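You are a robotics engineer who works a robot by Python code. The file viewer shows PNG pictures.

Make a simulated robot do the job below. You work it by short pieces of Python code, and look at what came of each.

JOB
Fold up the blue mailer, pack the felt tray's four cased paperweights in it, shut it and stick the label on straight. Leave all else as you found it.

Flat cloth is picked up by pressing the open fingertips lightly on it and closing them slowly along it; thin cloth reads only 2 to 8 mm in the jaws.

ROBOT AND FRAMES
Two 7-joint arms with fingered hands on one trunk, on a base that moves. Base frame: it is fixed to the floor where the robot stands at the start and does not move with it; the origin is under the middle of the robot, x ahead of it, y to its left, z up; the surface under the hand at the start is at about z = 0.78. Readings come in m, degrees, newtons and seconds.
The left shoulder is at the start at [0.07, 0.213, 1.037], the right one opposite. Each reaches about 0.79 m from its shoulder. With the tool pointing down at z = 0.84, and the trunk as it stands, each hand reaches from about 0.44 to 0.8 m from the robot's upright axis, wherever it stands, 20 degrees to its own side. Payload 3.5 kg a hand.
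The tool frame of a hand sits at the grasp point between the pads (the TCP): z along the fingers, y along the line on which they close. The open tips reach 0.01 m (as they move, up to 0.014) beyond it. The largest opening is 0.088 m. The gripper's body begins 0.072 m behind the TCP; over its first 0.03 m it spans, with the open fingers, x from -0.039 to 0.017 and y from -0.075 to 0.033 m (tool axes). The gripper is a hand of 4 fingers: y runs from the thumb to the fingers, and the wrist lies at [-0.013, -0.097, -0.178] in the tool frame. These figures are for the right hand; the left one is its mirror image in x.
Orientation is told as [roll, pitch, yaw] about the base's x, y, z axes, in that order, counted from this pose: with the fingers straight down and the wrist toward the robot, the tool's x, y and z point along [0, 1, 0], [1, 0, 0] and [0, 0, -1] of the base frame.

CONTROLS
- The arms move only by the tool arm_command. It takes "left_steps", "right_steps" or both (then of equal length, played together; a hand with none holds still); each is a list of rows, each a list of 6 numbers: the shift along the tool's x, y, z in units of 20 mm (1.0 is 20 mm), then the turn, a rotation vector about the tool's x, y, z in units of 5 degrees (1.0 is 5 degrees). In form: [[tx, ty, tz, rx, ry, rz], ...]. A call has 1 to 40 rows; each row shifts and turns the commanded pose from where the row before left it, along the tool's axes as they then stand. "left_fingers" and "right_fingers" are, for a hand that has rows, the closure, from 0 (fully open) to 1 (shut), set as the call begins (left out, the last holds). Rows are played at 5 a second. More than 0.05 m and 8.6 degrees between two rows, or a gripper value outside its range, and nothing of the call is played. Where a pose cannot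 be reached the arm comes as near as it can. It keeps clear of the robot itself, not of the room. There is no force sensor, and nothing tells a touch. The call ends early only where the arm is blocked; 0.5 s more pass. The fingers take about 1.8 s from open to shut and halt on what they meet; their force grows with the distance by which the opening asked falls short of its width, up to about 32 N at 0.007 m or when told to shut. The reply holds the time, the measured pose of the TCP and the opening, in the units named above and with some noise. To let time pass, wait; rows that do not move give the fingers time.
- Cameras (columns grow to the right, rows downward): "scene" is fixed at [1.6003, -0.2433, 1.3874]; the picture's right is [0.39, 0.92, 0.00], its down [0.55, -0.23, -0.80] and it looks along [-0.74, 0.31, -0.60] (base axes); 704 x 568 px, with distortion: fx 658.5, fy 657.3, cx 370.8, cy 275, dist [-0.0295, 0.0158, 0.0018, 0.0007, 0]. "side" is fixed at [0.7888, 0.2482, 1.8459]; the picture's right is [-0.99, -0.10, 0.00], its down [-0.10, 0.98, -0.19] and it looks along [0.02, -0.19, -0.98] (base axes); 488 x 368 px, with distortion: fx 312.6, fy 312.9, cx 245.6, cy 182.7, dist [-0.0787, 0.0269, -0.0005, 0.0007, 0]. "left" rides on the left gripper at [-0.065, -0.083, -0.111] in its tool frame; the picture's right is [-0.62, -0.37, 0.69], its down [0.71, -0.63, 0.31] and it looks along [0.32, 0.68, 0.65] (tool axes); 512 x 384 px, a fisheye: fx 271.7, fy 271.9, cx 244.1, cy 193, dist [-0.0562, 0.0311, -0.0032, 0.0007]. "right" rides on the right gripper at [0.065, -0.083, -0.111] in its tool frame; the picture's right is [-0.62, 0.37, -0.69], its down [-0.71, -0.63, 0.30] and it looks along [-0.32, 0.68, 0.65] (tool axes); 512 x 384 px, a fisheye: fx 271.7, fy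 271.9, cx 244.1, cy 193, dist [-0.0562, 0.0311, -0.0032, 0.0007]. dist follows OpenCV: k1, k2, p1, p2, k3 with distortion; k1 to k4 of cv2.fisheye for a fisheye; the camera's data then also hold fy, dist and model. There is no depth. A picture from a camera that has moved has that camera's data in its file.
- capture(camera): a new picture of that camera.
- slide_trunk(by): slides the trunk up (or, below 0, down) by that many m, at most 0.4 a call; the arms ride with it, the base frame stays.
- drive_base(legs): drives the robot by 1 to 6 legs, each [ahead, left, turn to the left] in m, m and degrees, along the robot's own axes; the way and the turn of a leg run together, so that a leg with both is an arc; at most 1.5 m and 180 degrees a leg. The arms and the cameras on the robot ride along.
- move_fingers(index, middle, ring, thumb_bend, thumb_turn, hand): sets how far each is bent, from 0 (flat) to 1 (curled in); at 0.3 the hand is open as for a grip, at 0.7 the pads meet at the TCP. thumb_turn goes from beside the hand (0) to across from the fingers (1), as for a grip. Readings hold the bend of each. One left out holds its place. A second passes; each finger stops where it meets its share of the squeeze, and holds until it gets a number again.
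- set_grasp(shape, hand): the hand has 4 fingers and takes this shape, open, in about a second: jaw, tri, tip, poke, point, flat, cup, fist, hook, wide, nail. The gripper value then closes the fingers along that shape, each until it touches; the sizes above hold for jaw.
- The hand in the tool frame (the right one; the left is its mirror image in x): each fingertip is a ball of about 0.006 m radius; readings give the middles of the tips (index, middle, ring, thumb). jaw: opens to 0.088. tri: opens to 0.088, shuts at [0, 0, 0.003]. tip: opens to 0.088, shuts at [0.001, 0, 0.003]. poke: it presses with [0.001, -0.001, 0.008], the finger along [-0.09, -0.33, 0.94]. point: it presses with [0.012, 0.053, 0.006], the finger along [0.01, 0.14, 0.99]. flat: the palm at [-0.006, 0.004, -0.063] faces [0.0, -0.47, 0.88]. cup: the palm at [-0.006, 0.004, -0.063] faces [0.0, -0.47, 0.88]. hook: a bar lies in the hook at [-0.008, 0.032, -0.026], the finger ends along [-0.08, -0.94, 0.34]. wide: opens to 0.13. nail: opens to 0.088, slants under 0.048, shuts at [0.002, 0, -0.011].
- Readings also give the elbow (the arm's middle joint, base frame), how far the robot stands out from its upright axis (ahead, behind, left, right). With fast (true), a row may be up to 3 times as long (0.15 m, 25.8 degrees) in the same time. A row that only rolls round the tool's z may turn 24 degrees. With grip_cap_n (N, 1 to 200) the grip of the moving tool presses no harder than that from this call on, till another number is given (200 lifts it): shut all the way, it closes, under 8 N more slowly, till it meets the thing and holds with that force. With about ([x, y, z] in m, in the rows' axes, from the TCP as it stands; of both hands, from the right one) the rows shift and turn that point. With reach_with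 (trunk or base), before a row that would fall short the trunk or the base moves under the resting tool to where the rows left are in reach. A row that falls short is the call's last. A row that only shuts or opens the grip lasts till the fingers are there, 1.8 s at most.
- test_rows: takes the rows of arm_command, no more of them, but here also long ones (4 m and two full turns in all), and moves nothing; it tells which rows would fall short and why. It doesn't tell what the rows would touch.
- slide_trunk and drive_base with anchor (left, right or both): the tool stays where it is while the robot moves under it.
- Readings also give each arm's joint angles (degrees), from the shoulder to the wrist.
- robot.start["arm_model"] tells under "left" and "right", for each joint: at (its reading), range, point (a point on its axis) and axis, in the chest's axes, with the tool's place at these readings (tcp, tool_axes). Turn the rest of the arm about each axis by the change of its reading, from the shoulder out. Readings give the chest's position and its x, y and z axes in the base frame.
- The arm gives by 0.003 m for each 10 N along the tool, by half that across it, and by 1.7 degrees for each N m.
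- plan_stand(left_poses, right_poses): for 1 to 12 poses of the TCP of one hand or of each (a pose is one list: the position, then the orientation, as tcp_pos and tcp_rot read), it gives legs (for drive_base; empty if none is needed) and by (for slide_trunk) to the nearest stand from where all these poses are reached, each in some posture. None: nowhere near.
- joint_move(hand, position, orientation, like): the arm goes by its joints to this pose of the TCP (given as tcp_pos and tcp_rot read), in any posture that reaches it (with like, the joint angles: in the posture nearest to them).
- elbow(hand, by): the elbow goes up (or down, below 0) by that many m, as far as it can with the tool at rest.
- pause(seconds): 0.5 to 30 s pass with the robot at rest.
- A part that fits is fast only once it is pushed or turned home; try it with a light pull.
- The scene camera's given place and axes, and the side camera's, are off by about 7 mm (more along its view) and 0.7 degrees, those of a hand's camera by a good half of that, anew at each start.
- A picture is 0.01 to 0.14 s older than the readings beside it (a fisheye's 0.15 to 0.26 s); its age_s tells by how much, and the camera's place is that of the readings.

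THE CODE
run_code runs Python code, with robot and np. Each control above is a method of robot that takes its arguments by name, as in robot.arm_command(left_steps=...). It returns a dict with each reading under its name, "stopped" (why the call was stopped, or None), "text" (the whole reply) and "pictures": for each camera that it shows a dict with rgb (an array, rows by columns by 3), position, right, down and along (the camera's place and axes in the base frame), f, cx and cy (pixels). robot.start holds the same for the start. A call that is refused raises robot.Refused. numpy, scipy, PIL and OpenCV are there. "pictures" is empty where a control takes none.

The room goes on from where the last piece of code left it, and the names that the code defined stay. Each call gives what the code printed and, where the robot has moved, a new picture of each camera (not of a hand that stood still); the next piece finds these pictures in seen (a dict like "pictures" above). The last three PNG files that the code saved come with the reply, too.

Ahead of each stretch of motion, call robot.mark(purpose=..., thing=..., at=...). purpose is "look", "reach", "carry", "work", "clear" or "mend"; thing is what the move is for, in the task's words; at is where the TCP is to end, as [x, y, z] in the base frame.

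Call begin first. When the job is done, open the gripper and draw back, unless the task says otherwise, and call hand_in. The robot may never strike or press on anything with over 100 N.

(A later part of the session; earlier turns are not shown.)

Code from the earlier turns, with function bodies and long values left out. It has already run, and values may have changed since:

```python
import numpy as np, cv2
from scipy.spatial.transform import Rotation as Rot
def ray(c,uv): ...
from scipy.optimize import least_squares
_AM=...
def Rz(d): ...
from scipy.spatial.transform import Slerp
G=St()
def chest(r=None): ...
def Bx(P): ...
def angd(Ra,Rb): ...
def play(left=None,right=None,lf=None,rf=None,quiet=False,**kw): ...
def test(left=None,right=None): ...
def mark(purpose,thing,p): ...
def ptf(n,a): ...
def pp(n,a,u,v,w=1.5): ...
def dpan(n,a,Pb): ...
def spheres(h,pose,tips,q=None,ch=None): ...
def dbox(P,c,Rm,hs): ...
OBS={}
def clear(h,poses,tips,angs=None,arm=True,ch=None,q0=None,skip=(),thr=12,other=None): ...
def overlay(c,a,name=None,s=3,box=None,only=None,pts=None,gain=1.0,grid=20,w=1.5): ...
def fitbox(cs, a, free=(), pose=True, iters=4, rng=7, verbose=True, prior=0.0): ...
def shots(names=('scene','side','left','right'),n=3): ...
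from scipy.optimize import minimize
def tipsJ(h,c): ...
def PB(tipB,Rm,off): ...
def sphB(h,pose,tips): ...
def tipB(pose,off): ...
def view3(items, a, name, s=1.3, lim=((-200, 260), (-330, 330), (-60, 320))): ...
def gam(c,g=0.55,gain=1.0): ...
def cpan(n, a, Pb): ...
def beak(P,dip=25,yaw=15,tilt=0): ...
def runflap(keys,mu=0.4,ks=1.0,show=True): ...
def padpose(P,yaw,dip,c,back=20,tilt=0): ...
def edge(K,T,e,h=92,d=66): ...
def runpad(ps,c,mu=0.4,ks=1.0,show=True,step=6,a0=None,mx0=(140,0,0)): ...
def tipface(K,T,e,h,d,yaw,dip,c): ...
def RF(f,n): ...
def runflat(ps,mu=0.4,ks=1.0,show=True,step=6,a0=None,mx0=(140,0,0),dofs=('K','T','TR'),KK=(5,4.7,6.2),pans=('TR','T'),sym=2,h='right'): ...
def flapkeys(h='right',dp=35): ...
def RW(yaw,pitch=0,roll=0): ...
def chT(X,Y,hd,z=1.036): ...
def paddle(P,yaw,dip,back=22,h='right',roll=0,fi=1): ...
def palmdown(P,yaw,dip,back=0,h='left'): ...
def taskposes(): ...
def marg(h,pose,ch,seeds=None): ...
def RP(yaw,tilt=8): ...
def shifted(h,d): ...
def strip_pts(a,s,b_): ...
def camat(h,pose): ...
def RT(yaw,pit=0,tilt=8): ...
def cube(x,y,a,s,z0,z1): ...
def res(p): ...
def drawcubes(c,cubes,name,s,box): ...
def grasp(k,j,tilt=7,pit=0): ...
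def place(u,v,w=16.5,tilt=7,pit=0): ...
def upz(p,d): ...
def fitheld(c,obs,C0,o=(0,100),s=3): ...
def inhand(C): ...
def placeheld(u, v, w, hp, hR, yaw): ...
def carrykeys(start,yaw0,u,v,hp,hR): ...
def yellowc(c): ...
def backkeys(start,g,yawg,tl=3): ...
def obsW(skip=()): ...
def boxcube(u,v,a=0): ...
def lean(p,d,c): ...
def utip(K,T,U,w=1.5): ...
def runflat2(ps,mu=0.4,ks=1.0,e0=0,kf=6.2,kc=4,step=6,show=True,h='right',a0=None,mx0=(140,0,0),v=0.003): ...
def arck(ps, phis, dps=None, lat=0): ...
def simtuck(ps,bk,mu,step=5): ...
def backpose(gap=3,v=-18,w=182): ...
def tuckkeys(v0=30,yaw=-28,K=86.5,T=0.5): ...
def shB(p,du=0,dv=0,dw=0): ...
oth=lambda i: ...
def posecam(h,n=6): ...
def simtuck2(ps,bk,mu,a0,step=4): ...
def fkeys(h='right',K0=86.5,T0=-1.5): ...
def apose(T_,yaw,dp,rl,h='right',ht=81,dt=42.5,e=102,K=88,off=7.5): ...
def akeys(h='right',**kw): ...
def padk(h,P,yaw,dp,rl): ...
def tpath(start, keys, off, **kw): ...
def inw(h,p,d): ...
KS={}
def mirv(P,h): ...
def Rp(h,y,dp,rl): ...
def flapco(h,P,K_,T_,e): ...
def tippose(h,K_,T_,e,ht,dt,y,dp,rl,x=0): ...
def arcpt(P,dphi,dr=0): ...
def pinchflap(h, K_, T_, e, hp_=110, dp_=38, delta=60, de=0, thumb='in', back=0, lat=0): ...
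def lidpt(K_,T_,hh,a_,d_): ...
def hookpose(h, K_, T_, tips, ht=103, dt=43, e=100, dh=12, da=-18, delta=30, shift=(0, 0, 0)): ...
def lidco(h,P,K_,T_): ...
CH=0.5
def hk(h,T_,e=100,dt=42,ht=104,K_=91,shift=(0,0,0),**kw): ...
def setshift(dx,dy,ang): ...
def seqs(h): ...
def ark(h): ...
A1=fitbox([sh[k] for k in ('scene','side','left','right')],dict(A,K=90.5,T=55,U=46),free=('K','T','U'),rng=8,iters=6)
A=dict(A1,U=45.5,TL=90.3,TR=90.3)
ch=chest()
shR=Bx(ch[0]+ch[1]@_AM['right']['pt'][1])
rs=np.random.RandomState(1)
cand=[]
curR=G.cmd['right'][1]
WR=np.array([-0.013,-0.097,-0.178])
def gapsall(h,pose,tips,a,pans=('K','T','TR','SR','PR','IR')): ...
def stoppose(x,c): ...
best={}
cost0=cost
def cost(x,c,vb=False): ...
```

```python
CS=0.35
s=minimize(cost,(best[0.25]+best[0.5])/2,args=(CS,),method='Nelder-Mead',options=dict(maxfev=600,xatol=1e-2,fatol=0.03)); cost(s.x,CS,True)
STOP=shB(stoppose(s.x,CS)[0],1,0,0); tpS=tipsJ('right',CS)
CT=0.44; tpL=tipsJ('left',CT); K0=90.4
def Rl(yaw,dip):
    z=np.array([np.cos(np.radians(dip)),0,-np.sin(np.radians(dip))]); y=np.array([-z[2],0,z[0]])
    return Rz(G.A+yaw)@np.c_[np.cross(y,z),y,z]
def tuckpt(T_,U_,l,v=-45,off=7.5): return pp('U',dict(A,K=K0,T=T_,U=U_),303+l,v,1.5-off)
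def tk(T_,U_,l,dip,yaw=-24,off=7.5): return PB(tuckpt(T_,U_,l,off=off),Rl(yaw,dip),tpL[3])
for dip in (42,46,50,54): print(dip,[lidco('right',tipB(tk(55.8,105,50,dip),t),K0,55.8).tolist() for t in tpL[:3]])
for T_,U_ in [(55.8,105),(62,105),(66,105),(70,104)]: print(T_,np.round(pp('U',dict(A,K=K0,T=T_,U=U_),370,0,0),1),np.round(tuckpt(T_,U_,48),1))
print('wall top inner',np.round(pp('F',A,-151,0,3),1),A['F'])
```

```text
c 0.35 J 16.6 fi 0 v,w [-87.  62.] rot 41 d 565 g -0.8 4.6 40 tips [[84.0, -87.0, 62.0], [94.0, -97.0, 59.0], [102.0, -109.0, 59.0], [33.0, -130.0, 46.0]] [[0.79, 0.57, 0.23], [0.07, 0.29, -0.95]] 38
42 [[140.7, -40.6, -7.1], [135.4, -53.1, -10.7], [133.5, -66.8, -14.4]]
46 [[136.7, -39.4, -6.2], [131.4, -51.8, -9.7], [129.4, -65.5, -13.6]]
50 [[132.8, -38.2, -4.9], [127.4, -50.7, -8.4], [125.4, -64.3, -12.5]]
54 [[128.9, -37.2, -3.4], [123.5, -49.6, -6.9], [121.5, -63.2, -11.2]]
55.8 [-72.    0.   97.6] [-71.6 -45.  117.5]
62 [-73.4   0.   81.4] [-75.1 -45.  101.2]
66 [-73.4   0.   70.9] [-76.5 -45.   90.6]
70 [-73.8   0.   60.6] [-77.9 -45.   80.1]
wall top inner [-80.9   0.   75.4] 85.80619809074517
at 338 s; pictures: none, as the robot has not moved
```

```python
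CT=0.42; tpL=tipsJ('left',CT); T0=55.8
cl,cr=G.cmd['left'],G.cmd['right']
Lk1=shB(cl,0,9,0); Rk1=shB(cr,0,-9,0)
def slp(Ra,Rb,t): return Slerp([0,1],Rot.from_matrix(np.array([Ra,Rb])))(t).as_matrix()
RT_=Rl(-24,46)
kL=[PB((-42,133,122),slp(cl[1],RT_,0.15),tpL[3]),PB((-80,122,176),slp(cl[1],RT_,0.5),tpL[3]),PB((-101,25,180),slp(cl[1],RT_,0.9),tpL[3]),tk(T0,45.5,58,46,off=17)]
PLa=tpath(Lk1,kL,tpL[3],v=0.028,w=7)
SW=[(45.5,58),(57,56.5),(69,55),(81,53.5),(93,52),(106,50)]
kS=[tk(T0,U_,l,46) for U_,l in SW]
DS=[(60,106,49.5),(64,106,49),(68,105.5,48)]
kD=[tk(T_,U_,l,46-(T_-T0)*0.9) for T_,U_,l in DS]
Q=clear('left',PLa,tpL,A,thr=14,other=spheres('right',Rk1,tipsJ('right',CH),G.last['right_joint angles']))
Q=clear('left',kS,tpL,lambda i:dict(A,K=K0,T=T0,U=SW[i][0]),q0=Q[-1],thr=10,other=spheres('right',Rk1,tipsJ('right',CH),G.last['right_joint angles']))
Q=clear('left',kD,tpL,lambda i:dict(A,K=K0,T=DS[i][0],U=DS[i][1]),q0=Q[-1],thr=14,other=spheres('right',STOP,tpS))
print([lidco('right',tipB(p,tpL[0]),K0,T_).tolist() for p,(T_,_,_) in zip(kD,DS)])
kR=[PB((-22,-140,112),slp(cr[1],STOP[1],0.2),tpS[3]),PB((28,-146,100),slp(cr[1],STOP[1],0.7),tpS[3]),shB(STOP,12,-6,20),shB(STOP,5,-1,2),STOP]
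PRa=tpath(Rk1,kR,tpS[3],v=0.022,w=7)
Q=clear('right',PRa,tpS,dict(A,U=69),thr=14,other=spheres('left',kS[2],tpL))
print(len(PLa),len(PRa)); test(left=[Lk1]+PLa+kS+kD,right=[Rk1]+PRa)
view3([('left',kD[-1],tpL),('right',STOP,tpS)],dict(A,T=68,U=105),'a.png',s=1.2,lim=((-330,170),(-330,200),(-20,330)));
```

```text
left clear: U/thT 9@10
   q end [106.  32.  78. 119.  26.  58. -54.] min margin [63. 55. 69. 20. 58. 57. 79.]
left clear: T/idxT -2@4, U/idxT -0@4, U/thT -0@0, T/idx 1@4, U/idx 1@4, T/midT 2@4, U/midT 3@3, T/mid 4@4, U/mid 5@4, T/ringT 6@4, U/th 6@0, U/ringT 6@3, T/ring 8@4, U/ring 9@4, other/idxT 19@5, other/idx 22@5, other/midT 29@5
   q end [104.  29.  64. 110.   1.  54. -68.] min margin [ 64.  52.  72.  25.  63.  56. 104.]
left clear: U/thT -0@2, T/idxT 1@0, T/idx 4@0, F/thT 4@2, T/midT 4@0, F/th 6@2, U/th 6@2, U/idx 6@0, T/mid 7@0, T/ringT 8@0, T/ring 11@0, U/idxT 11@0, U/mid 11@0
   q end [102.  19.  38. 108. -56.  60. -96.] min margin [66. 42. 92. 33. 28. 55. 76.]
[[135.2, -40.1, -8.8], [134.9, -41.3, -9.6], [135.1, -42.6, -10.9]]
right clear: T/idx 0@8, K/idx 0@8, K/idxT 1@8, SR/thT 5@8, SR/th 7@8, KR/thT 8@8, T/idxT 9@8, K/mid 10@8, T/mid 10@8, KR/th 10@8, K/midT 11@8, TR/idx 11@8, PR/th 12@8, IR/thT 12@8, TR/mid 12@8, PR/thT 14@6
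   q end [ 99.  14.  50.  45.   7. -30. -57.] min margin [62. 35. 94. 35. 59. 79. 92.]
11 9
every row is in reach
left fingertips at the last pose, as now bent (base frame): [[0.604, 0.084, 0.913], [0.604, 0.098, 0.913], [0.603, 0.112, 0.916], [0.57, 0.091, 0.867]]
right fingertips at the last pose, as now bent (base frame): [[0.731, 0.105, 0.839], [0.743, 0.098, 0.837], [0.756, 0.09, 0.837], [0.705, 0.057, 0.825]]
at 338 s; pictures: scene, side, a.png
```

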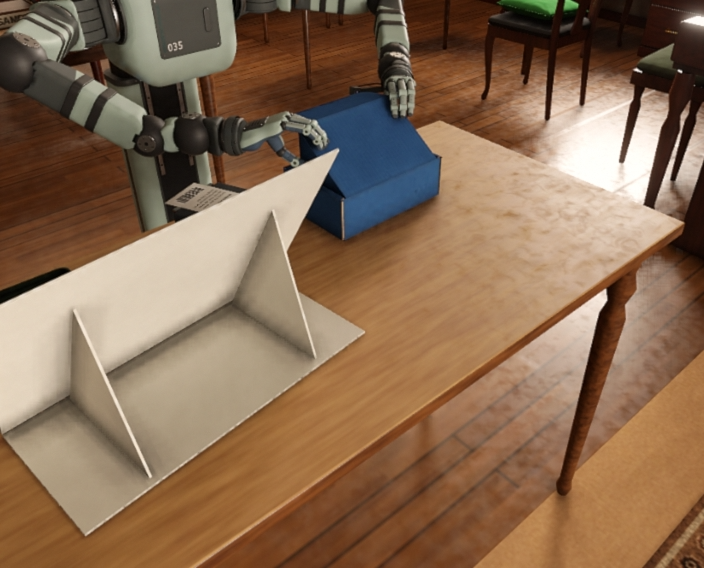

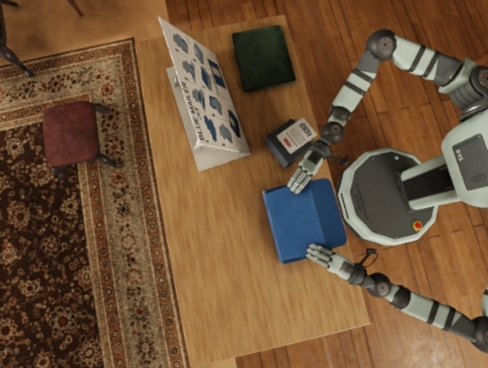

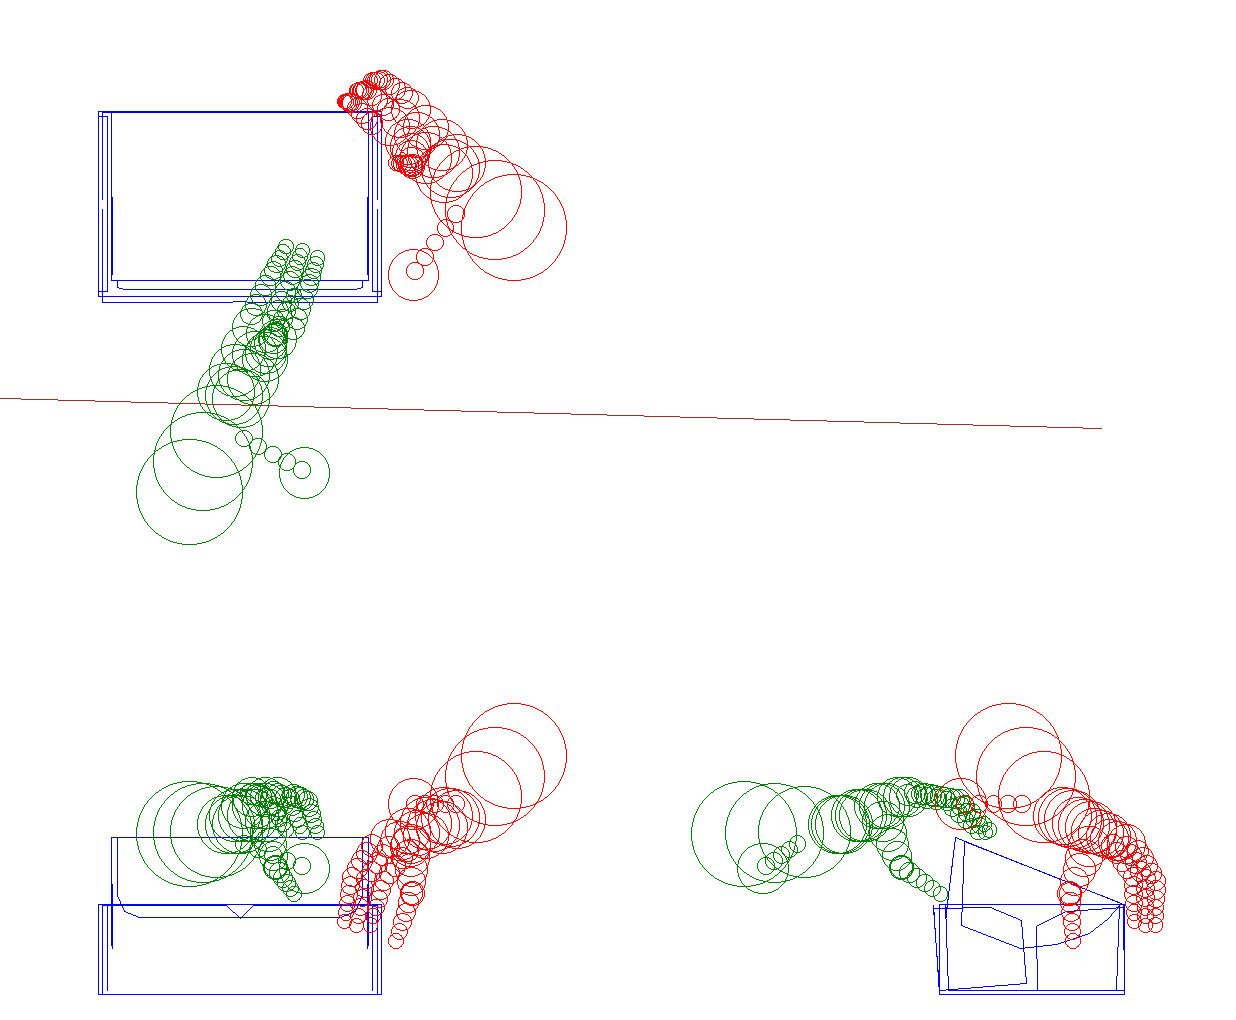

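```python
kL[-1]=tk(T0,45.5,58,40,off=16); kL[-2]=PB((-101,25,180),slp(cl[1],Rl(-24,40),0.9),tpL[3])
PLa=tpath(Lk1,kL,tpL[3],v=0.028,w=7)
Q=clear('left',PLa,tpL,A,thr=14)
mark('reach','blue mailer tuck flap',PLa[-1])
play(left=[shB(cl,0,4.5,0),Lk1]+PLa,right=[shB(cr,0,-4.5,0),Rk1],lf=CT)
sh=shots(n=2)
A1=fitbox([sh[k] for k in ('scene','side','left','right')],A,free=('K','T','U'),rng=8,iters=6)
overlay(sh['scene'],A1,'a.png',3,(250,40,520,250)); overlay(gam(sh['right']),A1,'b.png',2); overlay(gam(sh['left']),A1,'c.png',2);
```

```text
left clear: U/thT 8@10, U/th 14@10
   q end [101.  35.  73. 122.  -4.  63. -80.] min margin [68. 58. 72. 19. 67. 52. 79.]
left B [-91.  -52.2 190.7] err mm [0.5 0.6 0.6] deg 0.1 jaw gap 0.0523 bend [0.47, 0.48, 0.47, 0.46, 0.99] q [95.1, 36.0, 79.0, 122.3, -4.4, 63.1, -86.3]
    tips B [[-72.1, -66.3, 211.7], [-66.8, -53.7, 212.7], [-63.4, -39.2, 215.8], [-107.2, -44.9, 164.3]]
right B [ -20.7 -105.5  119.9] err mm [ 1.1  0.6 -0.6] deg 0.5 jaw gap 0.0443 bend [0.5, 0.5, 0.5, 0.5, 1.0] q [97.0, 42.7, 53.7, 98.0, -32.3, 13.4, -87.3]
    tips B [[-8.5, -89.8, 140.5], [0.2, -101.5, 139.4], [6.7, -112.9, 141.9], [-32.2, -114.3, 95.0]]
t 341.2 stopped None chest [0.0283, -0.0822, 1.035]
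fit: shift from start [-118.   -18.1] ang 20.02 {'K': 91.1, 'T': 54.5, 'U': 43.4} n 487 med 0.48 {'K': 91, 'T': 23, 'U': 71}
at 341 s; pictures: scene, right, left, side, a.png, b.png, c.png
```

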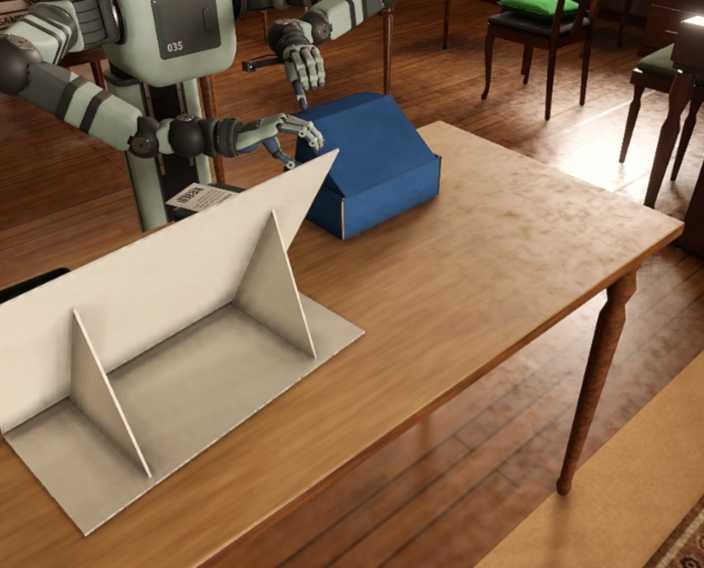

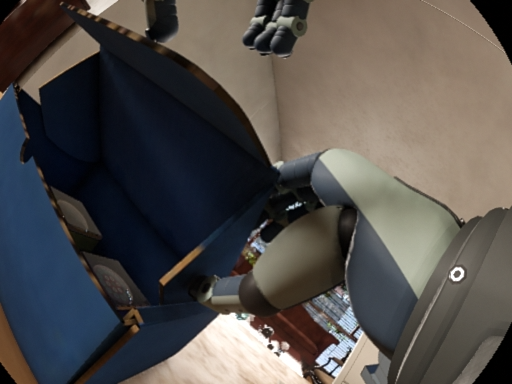

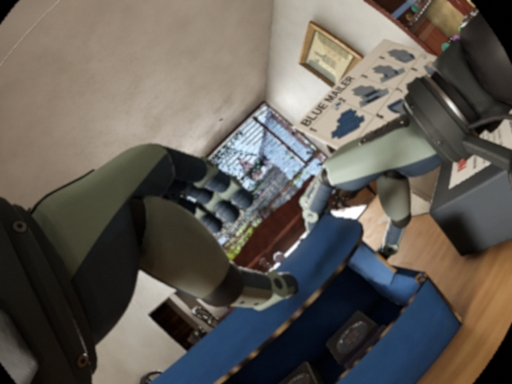

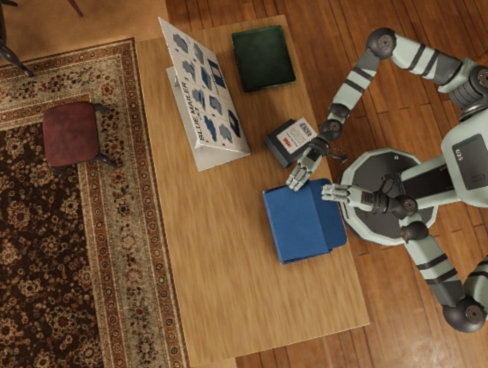

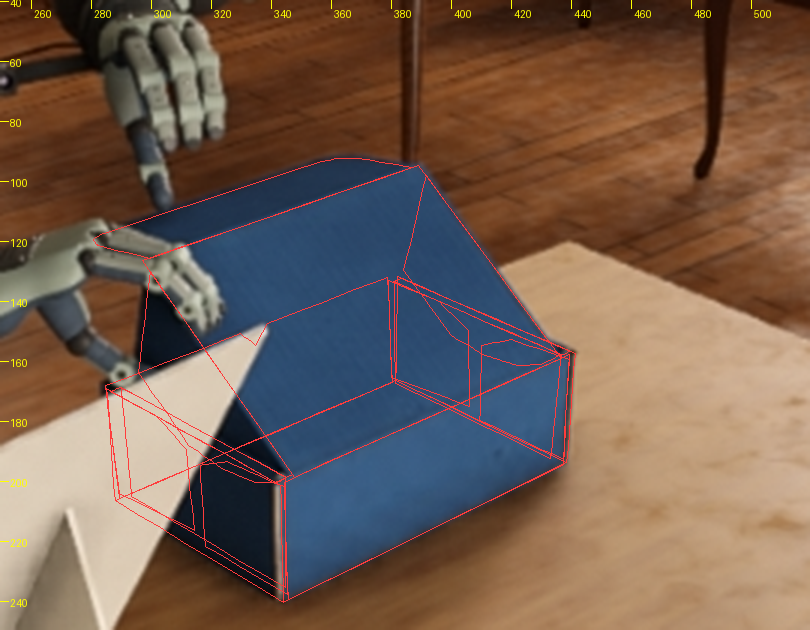

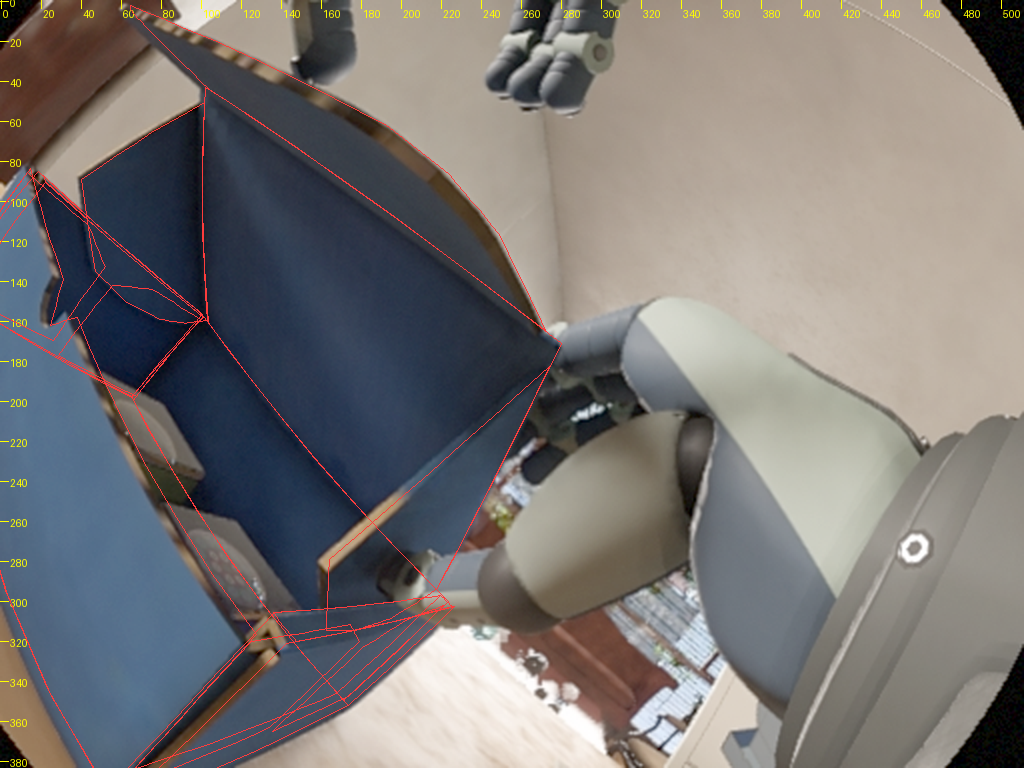

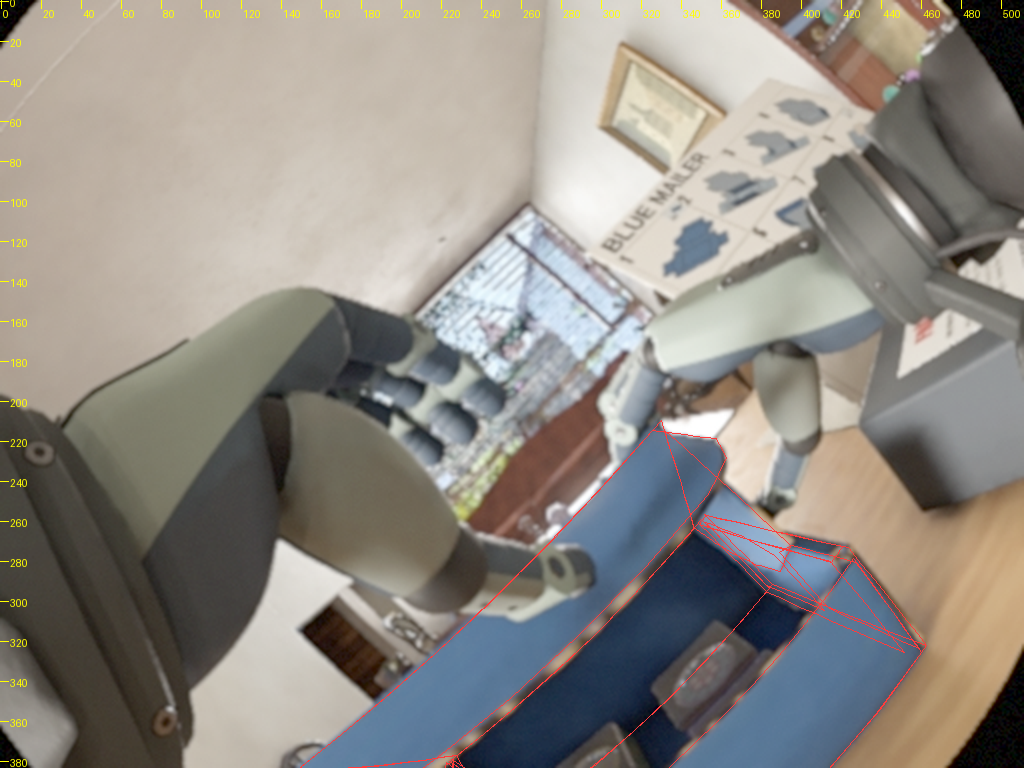

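```python
A=dict(A1,U=44.5); K0=A['K']; T0=A['T']+0.3
SW=[(44.5,58,40),(56,56.5,40),(68,55,40)]
kS=[tk(T0,U_,l,dp) for U_,l,dp in SW]
STOP=shB(stoppose(s.x,CS)[0],0.5,0,0)
kR=[PB((-22,-140,112),slp(cr[1],STOP[1],0.2),tpS[3]),PB((28,-146,100),slp(cr[1],STOP[1],0.7),tpS[3]),shB(STOP,12,-6,20),shB(STOP,5,-1,2),STOP]
PRa=tpath(G.cmd['right'],kR,tpS[3],v=0.022,w=7)
Q=clear('right',PRa,tpS,dict(A,U=69),thr=8,other=spheres('left',kS[2],tpL))
mark('work','blue mailer tuck flap',kS[-1])
play(left=kS,quiet=True)
mark('reach','blue mailer back wall',STOP)
play(right=PRa,rf=CS)
sh=shots(n=2)
A1=fitbox([sh[k] for k in ('scene','side','left','right')],dict(A,U=66),free=('K','T','U'),rng=8,iters=6)
overlay(sh['scene'],A1,'a.png',3,(250,40,520,250)); overlay(gam(sh['right']),A1,'b.png',2); overlay(gam(sh['left']),A1,'c.png',2);
```

```text
right clear: T/idx 1@8, K/idx 1@8, K/idxT 2@8, SR/thT 5@8, SR/th 7@8
   q end [ 99.  14.  51.  46.   8. -30. -58.] min margin [63. 35. 93. 36. 60. 80. 91.]
left B [-83.  -54.1 163.9] err mm [-1.3 -1.3  1.4] deg 0.3 jaw gap 0.0507 bend [0.47, 0.48, 0.47, 0.48, 1.0] q [95.6, 34.0, 69.6, 119.4, -19.6, 61.3, -94.0]
    tips B [[-64.2, -68.3, 184.9], [-58.8, -55.6, 185.9], [-55.3, -41.2, 189.0], [-99.9, -45.3, 136.9]]
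right B [  61.5 -109.4   54.4] err mm [ 0.5  1.3 -1.1] deg 0.3 jaw gap 0.0559 bend [0.44, 0.44, 0.44, 0.45, 0.99] q [99.9, 14.7, 50.1, 46.8, 6.8, -29.1, -55.9]
    tips B [[86.2, -85.3, 60.8], [94.8, -96.4, 57.6], [103.9, -107.0, 57.9], [33.9, -128.5, 44.1]]
t 344.6 stopped None chest [0.0284, -0.0818, 1.035]
fit: shift from start [-117.7  -18.6] ang 19.88 {'K': 93.6, 'T': 52.3, 'U': 71.7} n 463 med 0.49 {'K': 68, 'T': 56, 'U': 79}
at 345 s; pictures: scene, right, left, side, a.png, b.png, c.png
```

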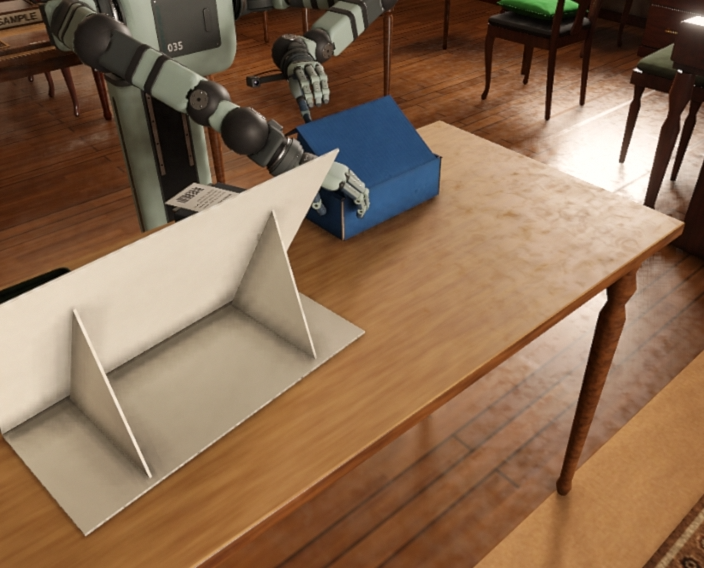

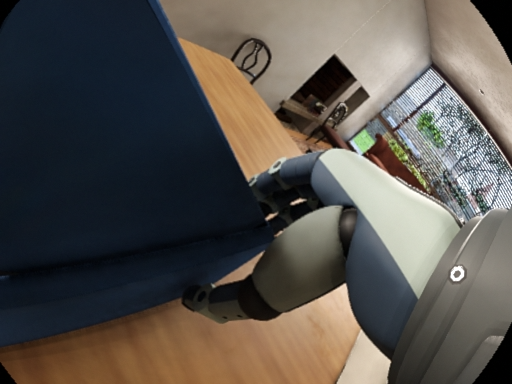

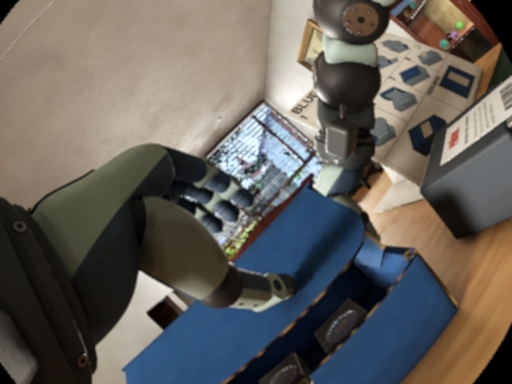

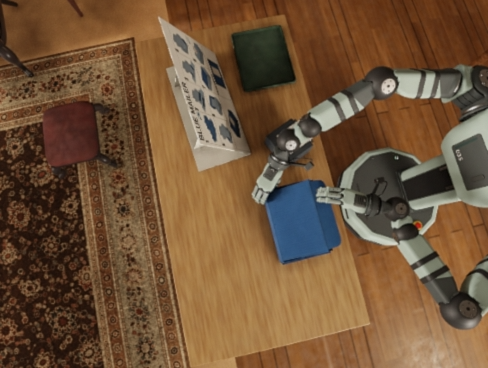

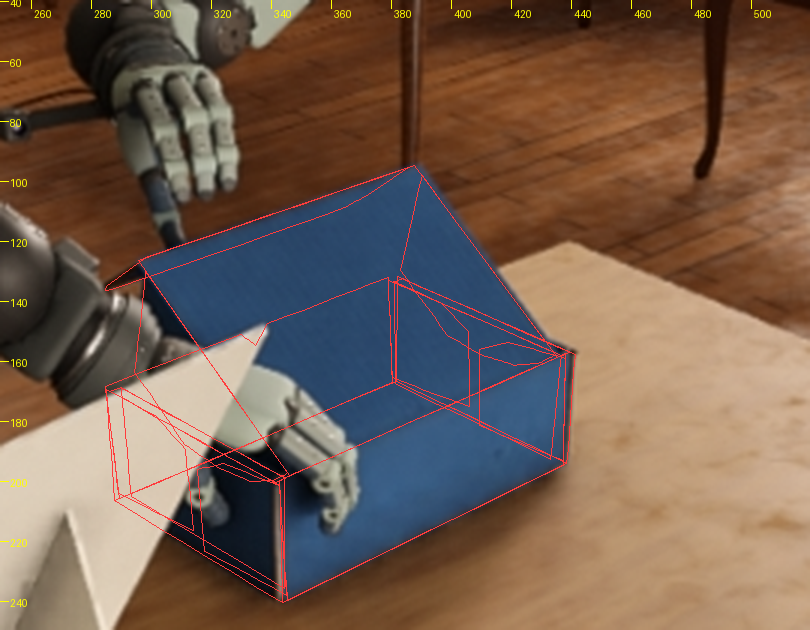

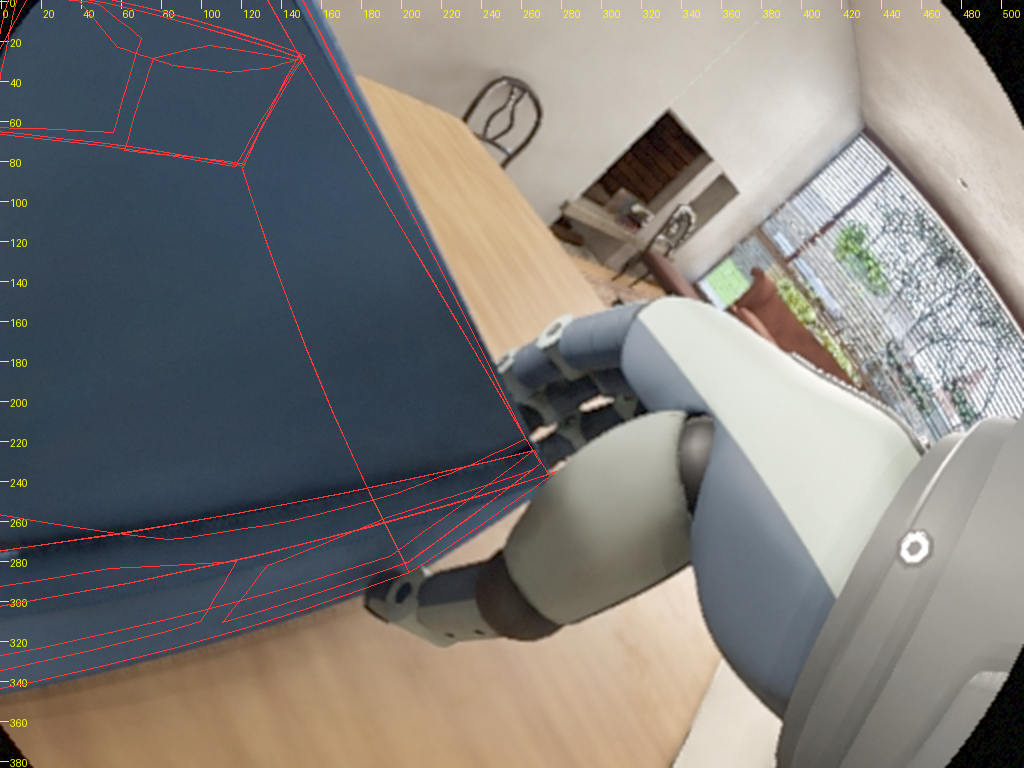

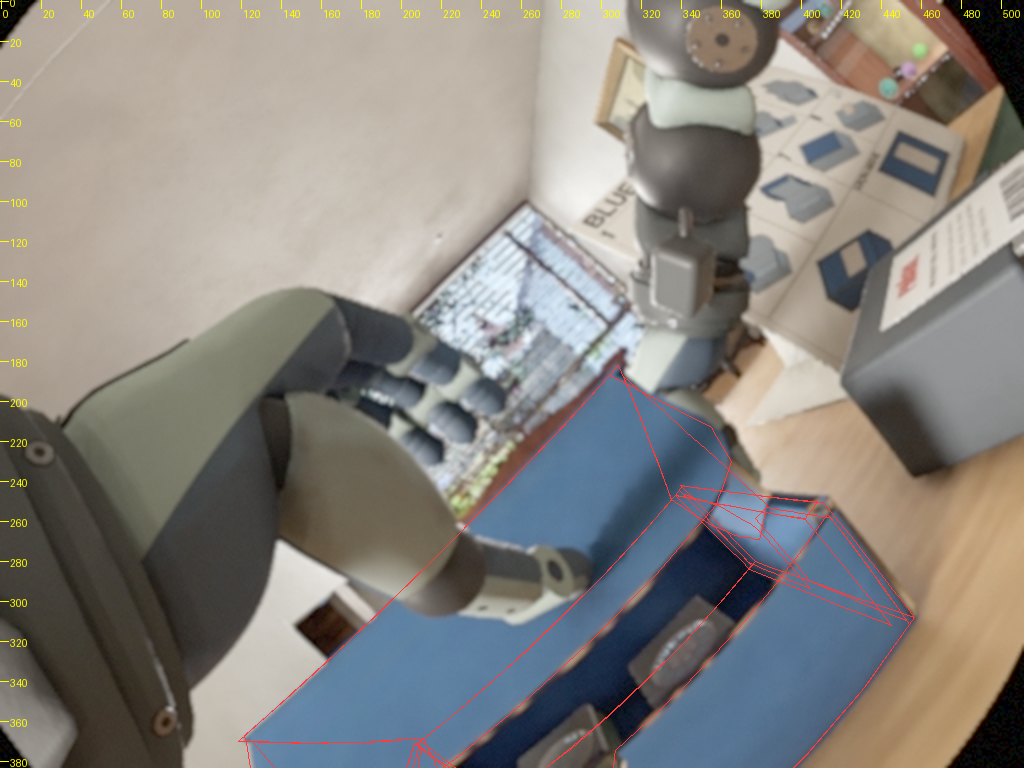

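```python
A=A1; K0=90.8; T0=55.0
SW=[(76,54.5,40),(84,53.5,40),(92,52.5,41),(99,51.5,43),(106,50.5,46)]
kS=[tk(T0,U_,l,dp) for U_,l,dp in SW]
print([np.round(tipB(p,tpL[3])).tolist() for p in [G.cmd['left']]+kS])
mark('work','blue mailer tuck flap',kS[-1])
play(left=kS,right=[shB(G.cmd['right'],-2,0,0)])
sh=shots(n=2)
A1=fitbox([sh[k] for k in ('scene','side','left')],dict(A,K=90,T=56,U=102),free=('K','T','U'),rng=8,iters=6)
overlay(sh['scene'],A1,'a.png',3,(250,40,520,250)); overlay(gam(sh['left']),A1,'c.png',2);
print('tuck tip',np.round(pp('U',A1,370,0,0),1),'wall',np.round(pp('F',A1,-151,0,3),1))
```

```text
[[-99.0, -45.0, 137.0], [-95.0, -45.0, 131.0], [-89.0, -45.0, 125.0], [-83.0, -45.0, 121.0], [-78.0, -45.0, 118.0], [-72.0, -45.0, 116.0]]
left B [-52.4 -53.5 139.2] err mm [-0.4  0.3 -0. ] deg 0.2 jaw gap 0.0551 bend [0.47, 0.48, 0.47, 0.44, 0.99] q [91.3, 33.0, 78.4, 111.3, 1.0, 55.1, -82.1]
    tips B [[-31.5, -68.5, 157.6], [-26.0, -55.9, 158.6], [-22.3, -41.6, 161.9], [-72.7, -45.8, 114.3]]
right B [  59.2 -108.5   54.9] err mm [ 0.3  1.5 -0.6] deg 0.3 jaw gap 0.0579 bend [0.43, 0.44, 0.44, 0.45, 0.99] q [99.8, 15.1, 50.1, 47.6, 6.5, -28.4, -56.0]
    tips B [[84.2, -83.9, 59.8], [92.4, -95.5, 58.1], [101.6, -106.0, 58.4], [31.6, -127.7, 44.6]]
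t 346.3 stopped None chest [0.0264, -0.0814, 1.0387]
fit: shift from start [-113.5  -19.9] ang 20.51 {'K': 91.0, 'T': 55.0, 'U': 100.0} n 429 med 0.49 {'K': 76, 'T': 52, 'U': 42}
tuck tip [-78.1   0.  100.4] wall [-80.9   0.   75.4]
at 346 s; pictures: scene, left, side, a.png, c.png
```

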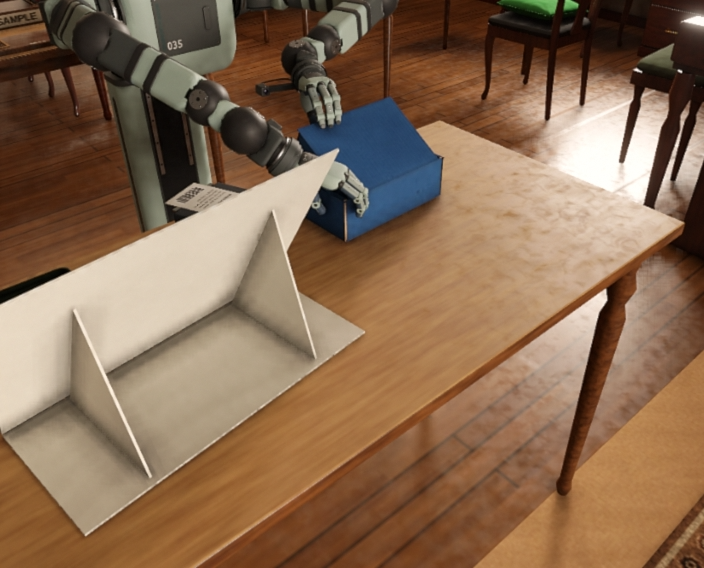

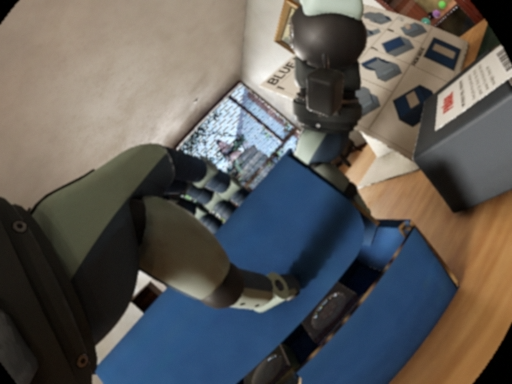

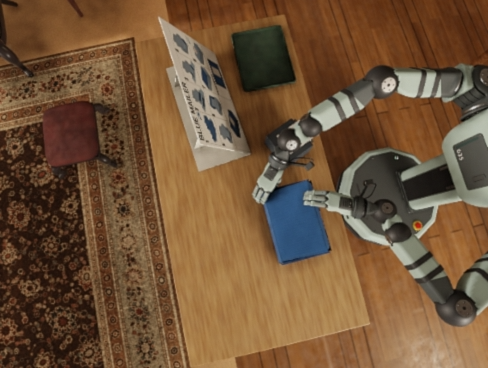

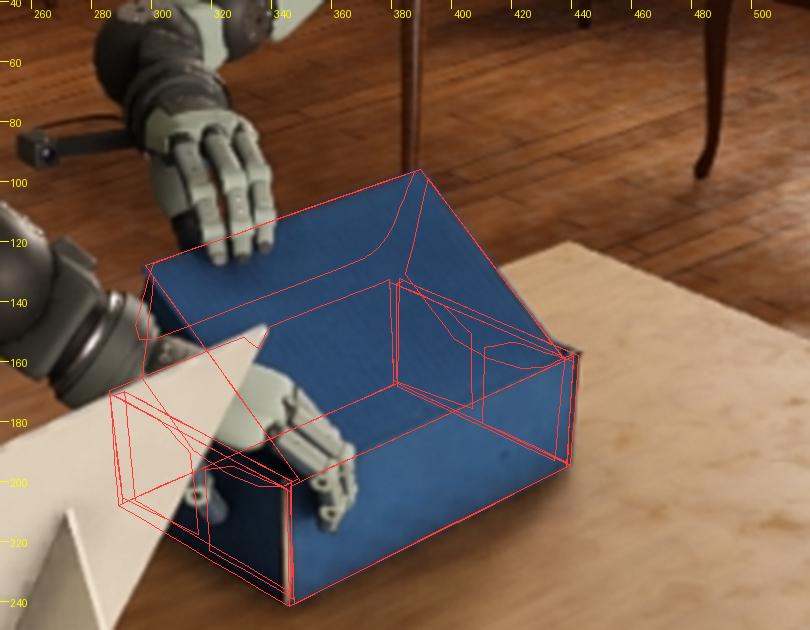

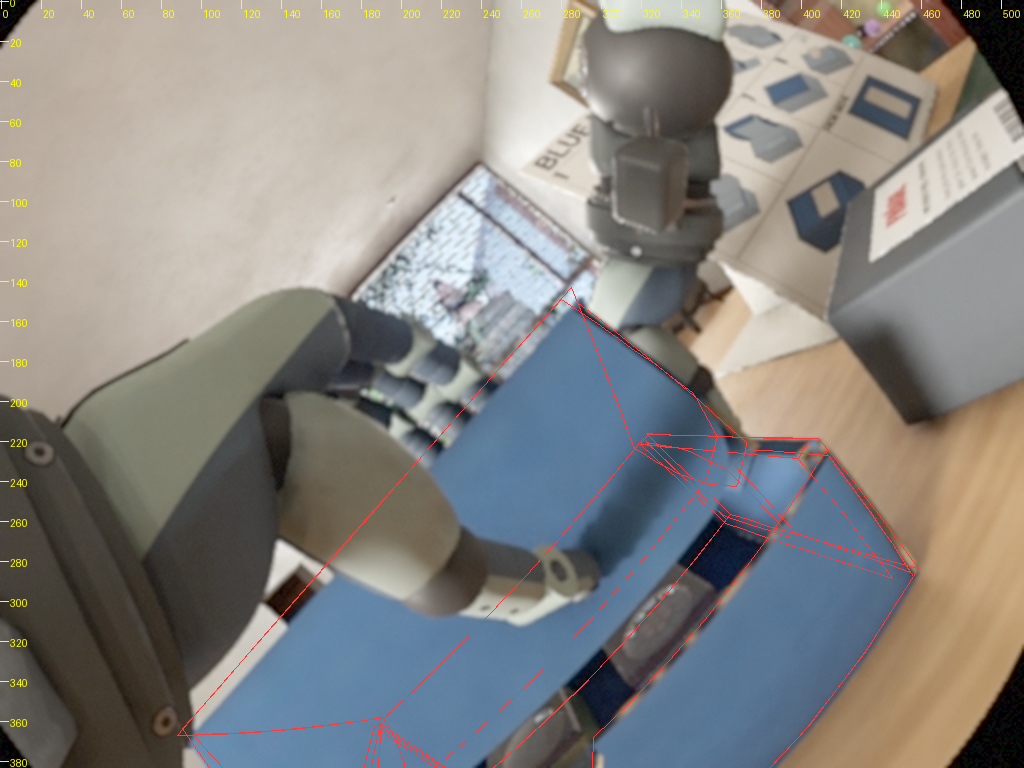

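```python
sh=shots(n=4)
overlay(gam(sh['left']),None,'a.png',4,(230,130,470,384),grid=10)
overlay(gam(sh['left']),None,'b.png',4,(70,240,330,384),grid=10)
overlay(gam(sh['side']),A1,'c.png',9,(255,170,345,275),grid=10,only=('T','U','F'));
```

```text
at 346 s; pictures: a.png, b.png, c.png
```

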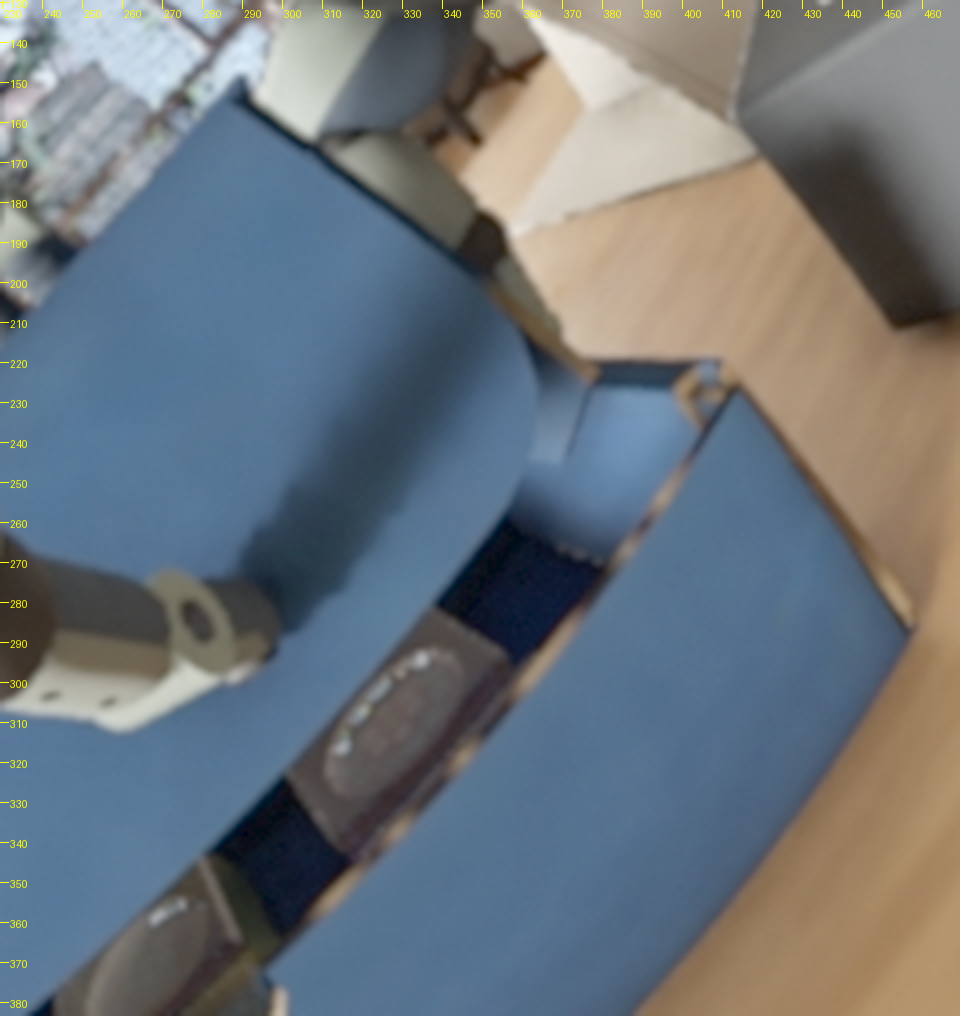

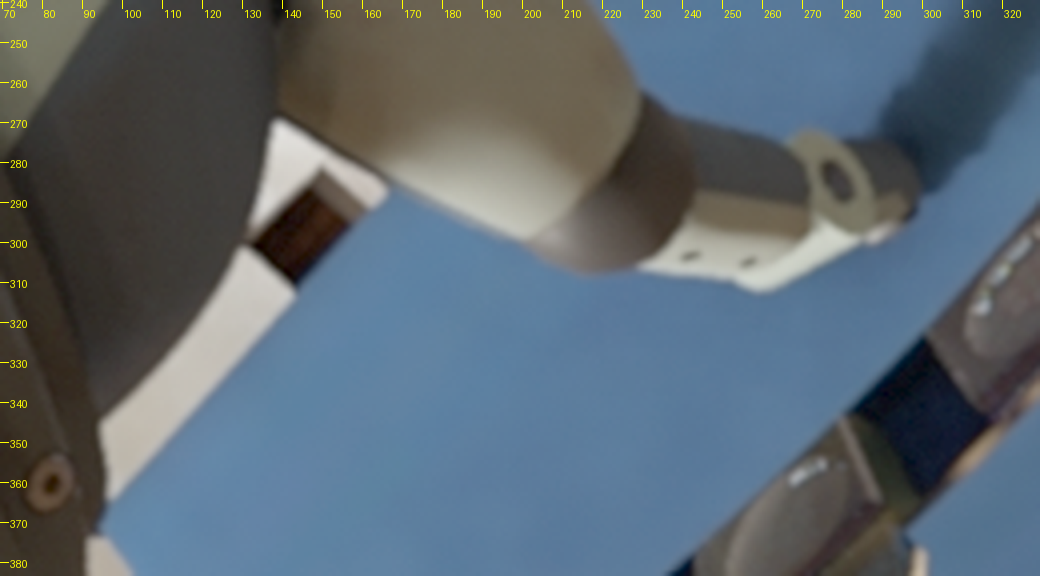

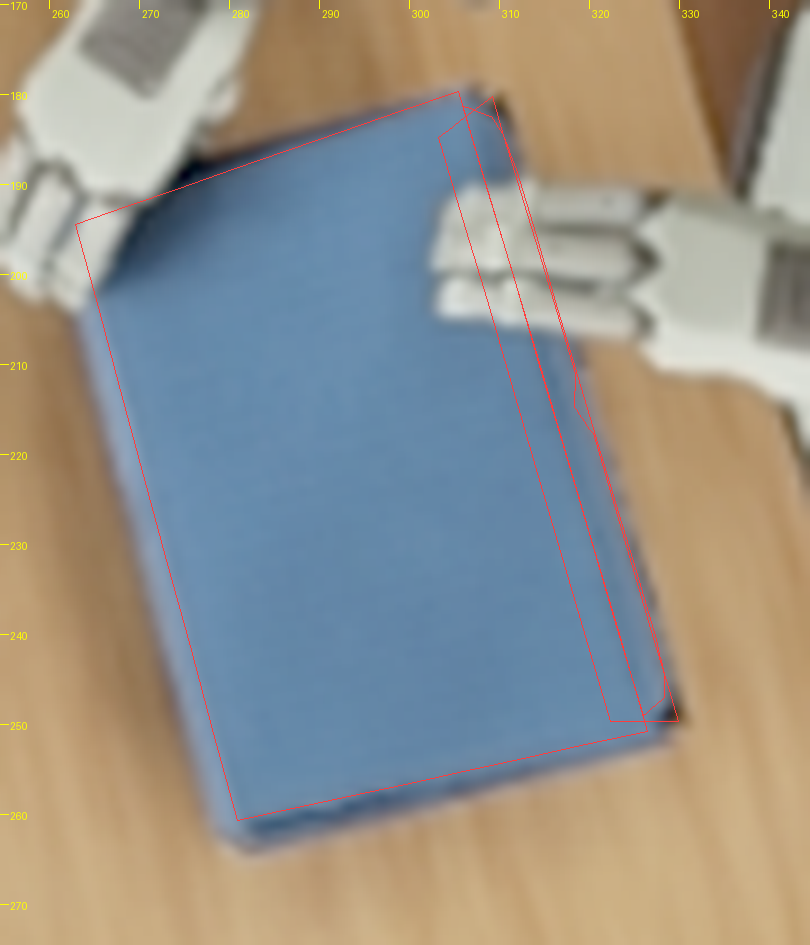

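```python
c=sh['left']; cb=Bx(c['position']); print('cam',cb)
def slope(uvs):
    r=ray(c,np.array(uvs,float))@Rz(G.A); return np.degrees(np.arctan2(r[:,2],r[:,0]))
cre=slope([(286,151.5),(250,190.5),(166,286.5),(143,312.5),(100,361)]); tip=slope([(355,259),(338.5,281),(300.5,323.5),(280,343.5),(240,381)]); wall=slope([(412,228),(380,274),(346,326),(300,367)]); bot=slope([(456,288),(430,331),(390,381)])
print(np.round(cre,2),np.round(tip,2),np.round(wall,2),np.round(bot,2))
ang=lambda P:np.degrees(np.arctan2(P[2]-cb[2],P[0]-cb[0]))
print('model wall outer top',ang(pp('F',A1,-151,0,0)),'bottom',ang([-78.5,0,0]))
th=tipB(posecam('left'),np.array(G.last['left_fingertips'][3])); print('thumb',th)
for K_ in (88,90,92):
    def res(p):
        a=dict(A1,K=K_,T=p[0],U=p[1]); Rm,t=ptf('U',a)
        return [max(ang(pp('U',a,303,0,0)),ang(pp('T',a,303,0,0)))-cre.mean(),ang(pp('U',a,303+p[2],0,0))-tip.mean(),((th-t)@Rm)[2]+6]
    p=least_squares(res,[56,100,67]).x; a=dict(A1,K=K_,T=p[0],U=p[1]); print(K_,np.round(p,1),'tip',np.round(pp('U',a,303+p[2],0,0),1),'crease',np.round(pp('U',a,303,0,1.5),1))
```

```text
cam [-208.19655919  -51.64186853  160.74919523]
[-1.22 -0.94 -1.09 -1.12 -1.19] [-27.8  -27.94 -27.84 -27.7  -27.84] [-34.5  -34.24 -35.55 -34.54] [-50.46 -50.78 -50.89]
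model wall outer top -34.54243944905714 bottom -51.10252365595866
thumb [-76.23288207 -43.34753918 113.72943058]
88 [60.  97.4 70.7] tip [-79.2   0.   92.7] crease [-48.5   0.  156.4]
90 [ 58.  100.2  69.7] tip [-78.4   0.   92.2] crease [-51.1   0.  156.4]
92 [ 56.  103.1  68.9] tip [-77.4   0.   91.7] crease [-53.7   0.  156.5]
at 346 s; pictures: none, as the robot has not moved
```

```python
A=dict(A1,K=90.5,T=57.5,U=101); K0=90.5
tpLm=np.array(G.last['left_fingertips']); print(tpLm)
from scipy.optimize import brentq
def tk2(T_,U_,l):
    f=lambda dp:lidco('right',tipB(PB(tuckpt(T_,U_,l,v=-43.5),Rl(-24.5,dp),tpLm[3]),tpLm[0]),K0,T_)[2]+7.2
    dp=min(np.arange(30,60,0.5),key=lambda x:abs(f(x))); ps=PB(tuckpt(T_,U_,l,v=-43.5),Rl(-24.5,dp),tpLm[3])
    print(T_,U_,dp,np.round(tipB(ps,tpLm[3]),1),lidco('right',tipB(ps,tpLm[0]),K0,T_)); return ps
kD=[tk2(*x) for x in [(58,105,48),(61,105.5,48),(64,105.5,47.5),(67,105,47)]]
Q=clear('left',kD,tpLm,None,other=spheres('right',G.cmd['right'],tpS))
mark('work','blue mailer lid',kD[-1])
play(left=kD)
sh=shots(n=3)
A1=fitbox([sh[k] for k in ('scene','side','left')],dict(A,T=67,U=104),free=('K','T'),rng=6,iters=5)
overlay(sh['scene'],A1,'a.png',3,(250,40,520,250)); overlay(gam(sh['left']),A1,'c.png',2); overlay(gam(sh['left']),None,'b.png',4,(230,130,470,384),grid=10);
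```

```text
[[-0.0052  0.0309  0.0042]
 [ 0.0085  0.0315  0.0033]
 [ 0.0231  0.0321 -0.0008]
 [-0.0011 -0.0329  0.0029]]
58 105 53.0 [-73.2 -43.5 111.5] [126.7 -38.3  -7.3]
61 105.5 51.0 [-74.5 -43.5 103.5] [125.3 -38.9  -7.2]
64 105.5 49.5 [-75.6 -43.5  96. ] [123.9 -39.3  -7.3]
67 105 48.5 [-76.7 -43.5  88.7] [122.6 -39.6  -7.1]
left clear: free
   q end [ 92.  31.  74. 108.  -0.  53. -80.] min margin [78. 54. 61. 36. 62. 62. 92.]
left B [-55.9 -52.5 114. ] err mm [-0.3 -0.6  1.4] deg 0.1 jaw gap 0.0491 bend [0.46, 0.48, 0.47, 0.49, 1.0] q [90.0, 32.4, 77.9, 109.9, 2.5, 54.2, -81.0]
    tips B [[-34.8, -68.7, 133.1], [-28.9, -55.5, 132.3], [-24.9, -41.3, 135.8], [-76.6, -43.3, 91.6]]
right B [  53.8 -108.4   54.7] err mm [ 0.4  1.6 -0.8] deg 0.3 jaw gap 0.0565 bend [0.44, 0.44, 0.44, 0.45, 0.99] q [100.4, 15.1, 50.1, 47.9, 6.9, -28.6, -55.8]
    tips B [[78.8, -84.1, 61.2], [87.1, -95.7, 57.9], [96.2, -106.3, 58.2], [26.0, -127.2, 44.4]]
t 347.6 stopped None chest [0.0274, -0.0829, 1.0333]
fit: shift from start [-114.2  -18.8] ang 19.87 {'K': 93.1, 'T': 61.9} n 428 med 0.49 {'K': 69, 'T': 59}
at 348 s; pictures: scene, left, side, a.png, c.png, b.png
```

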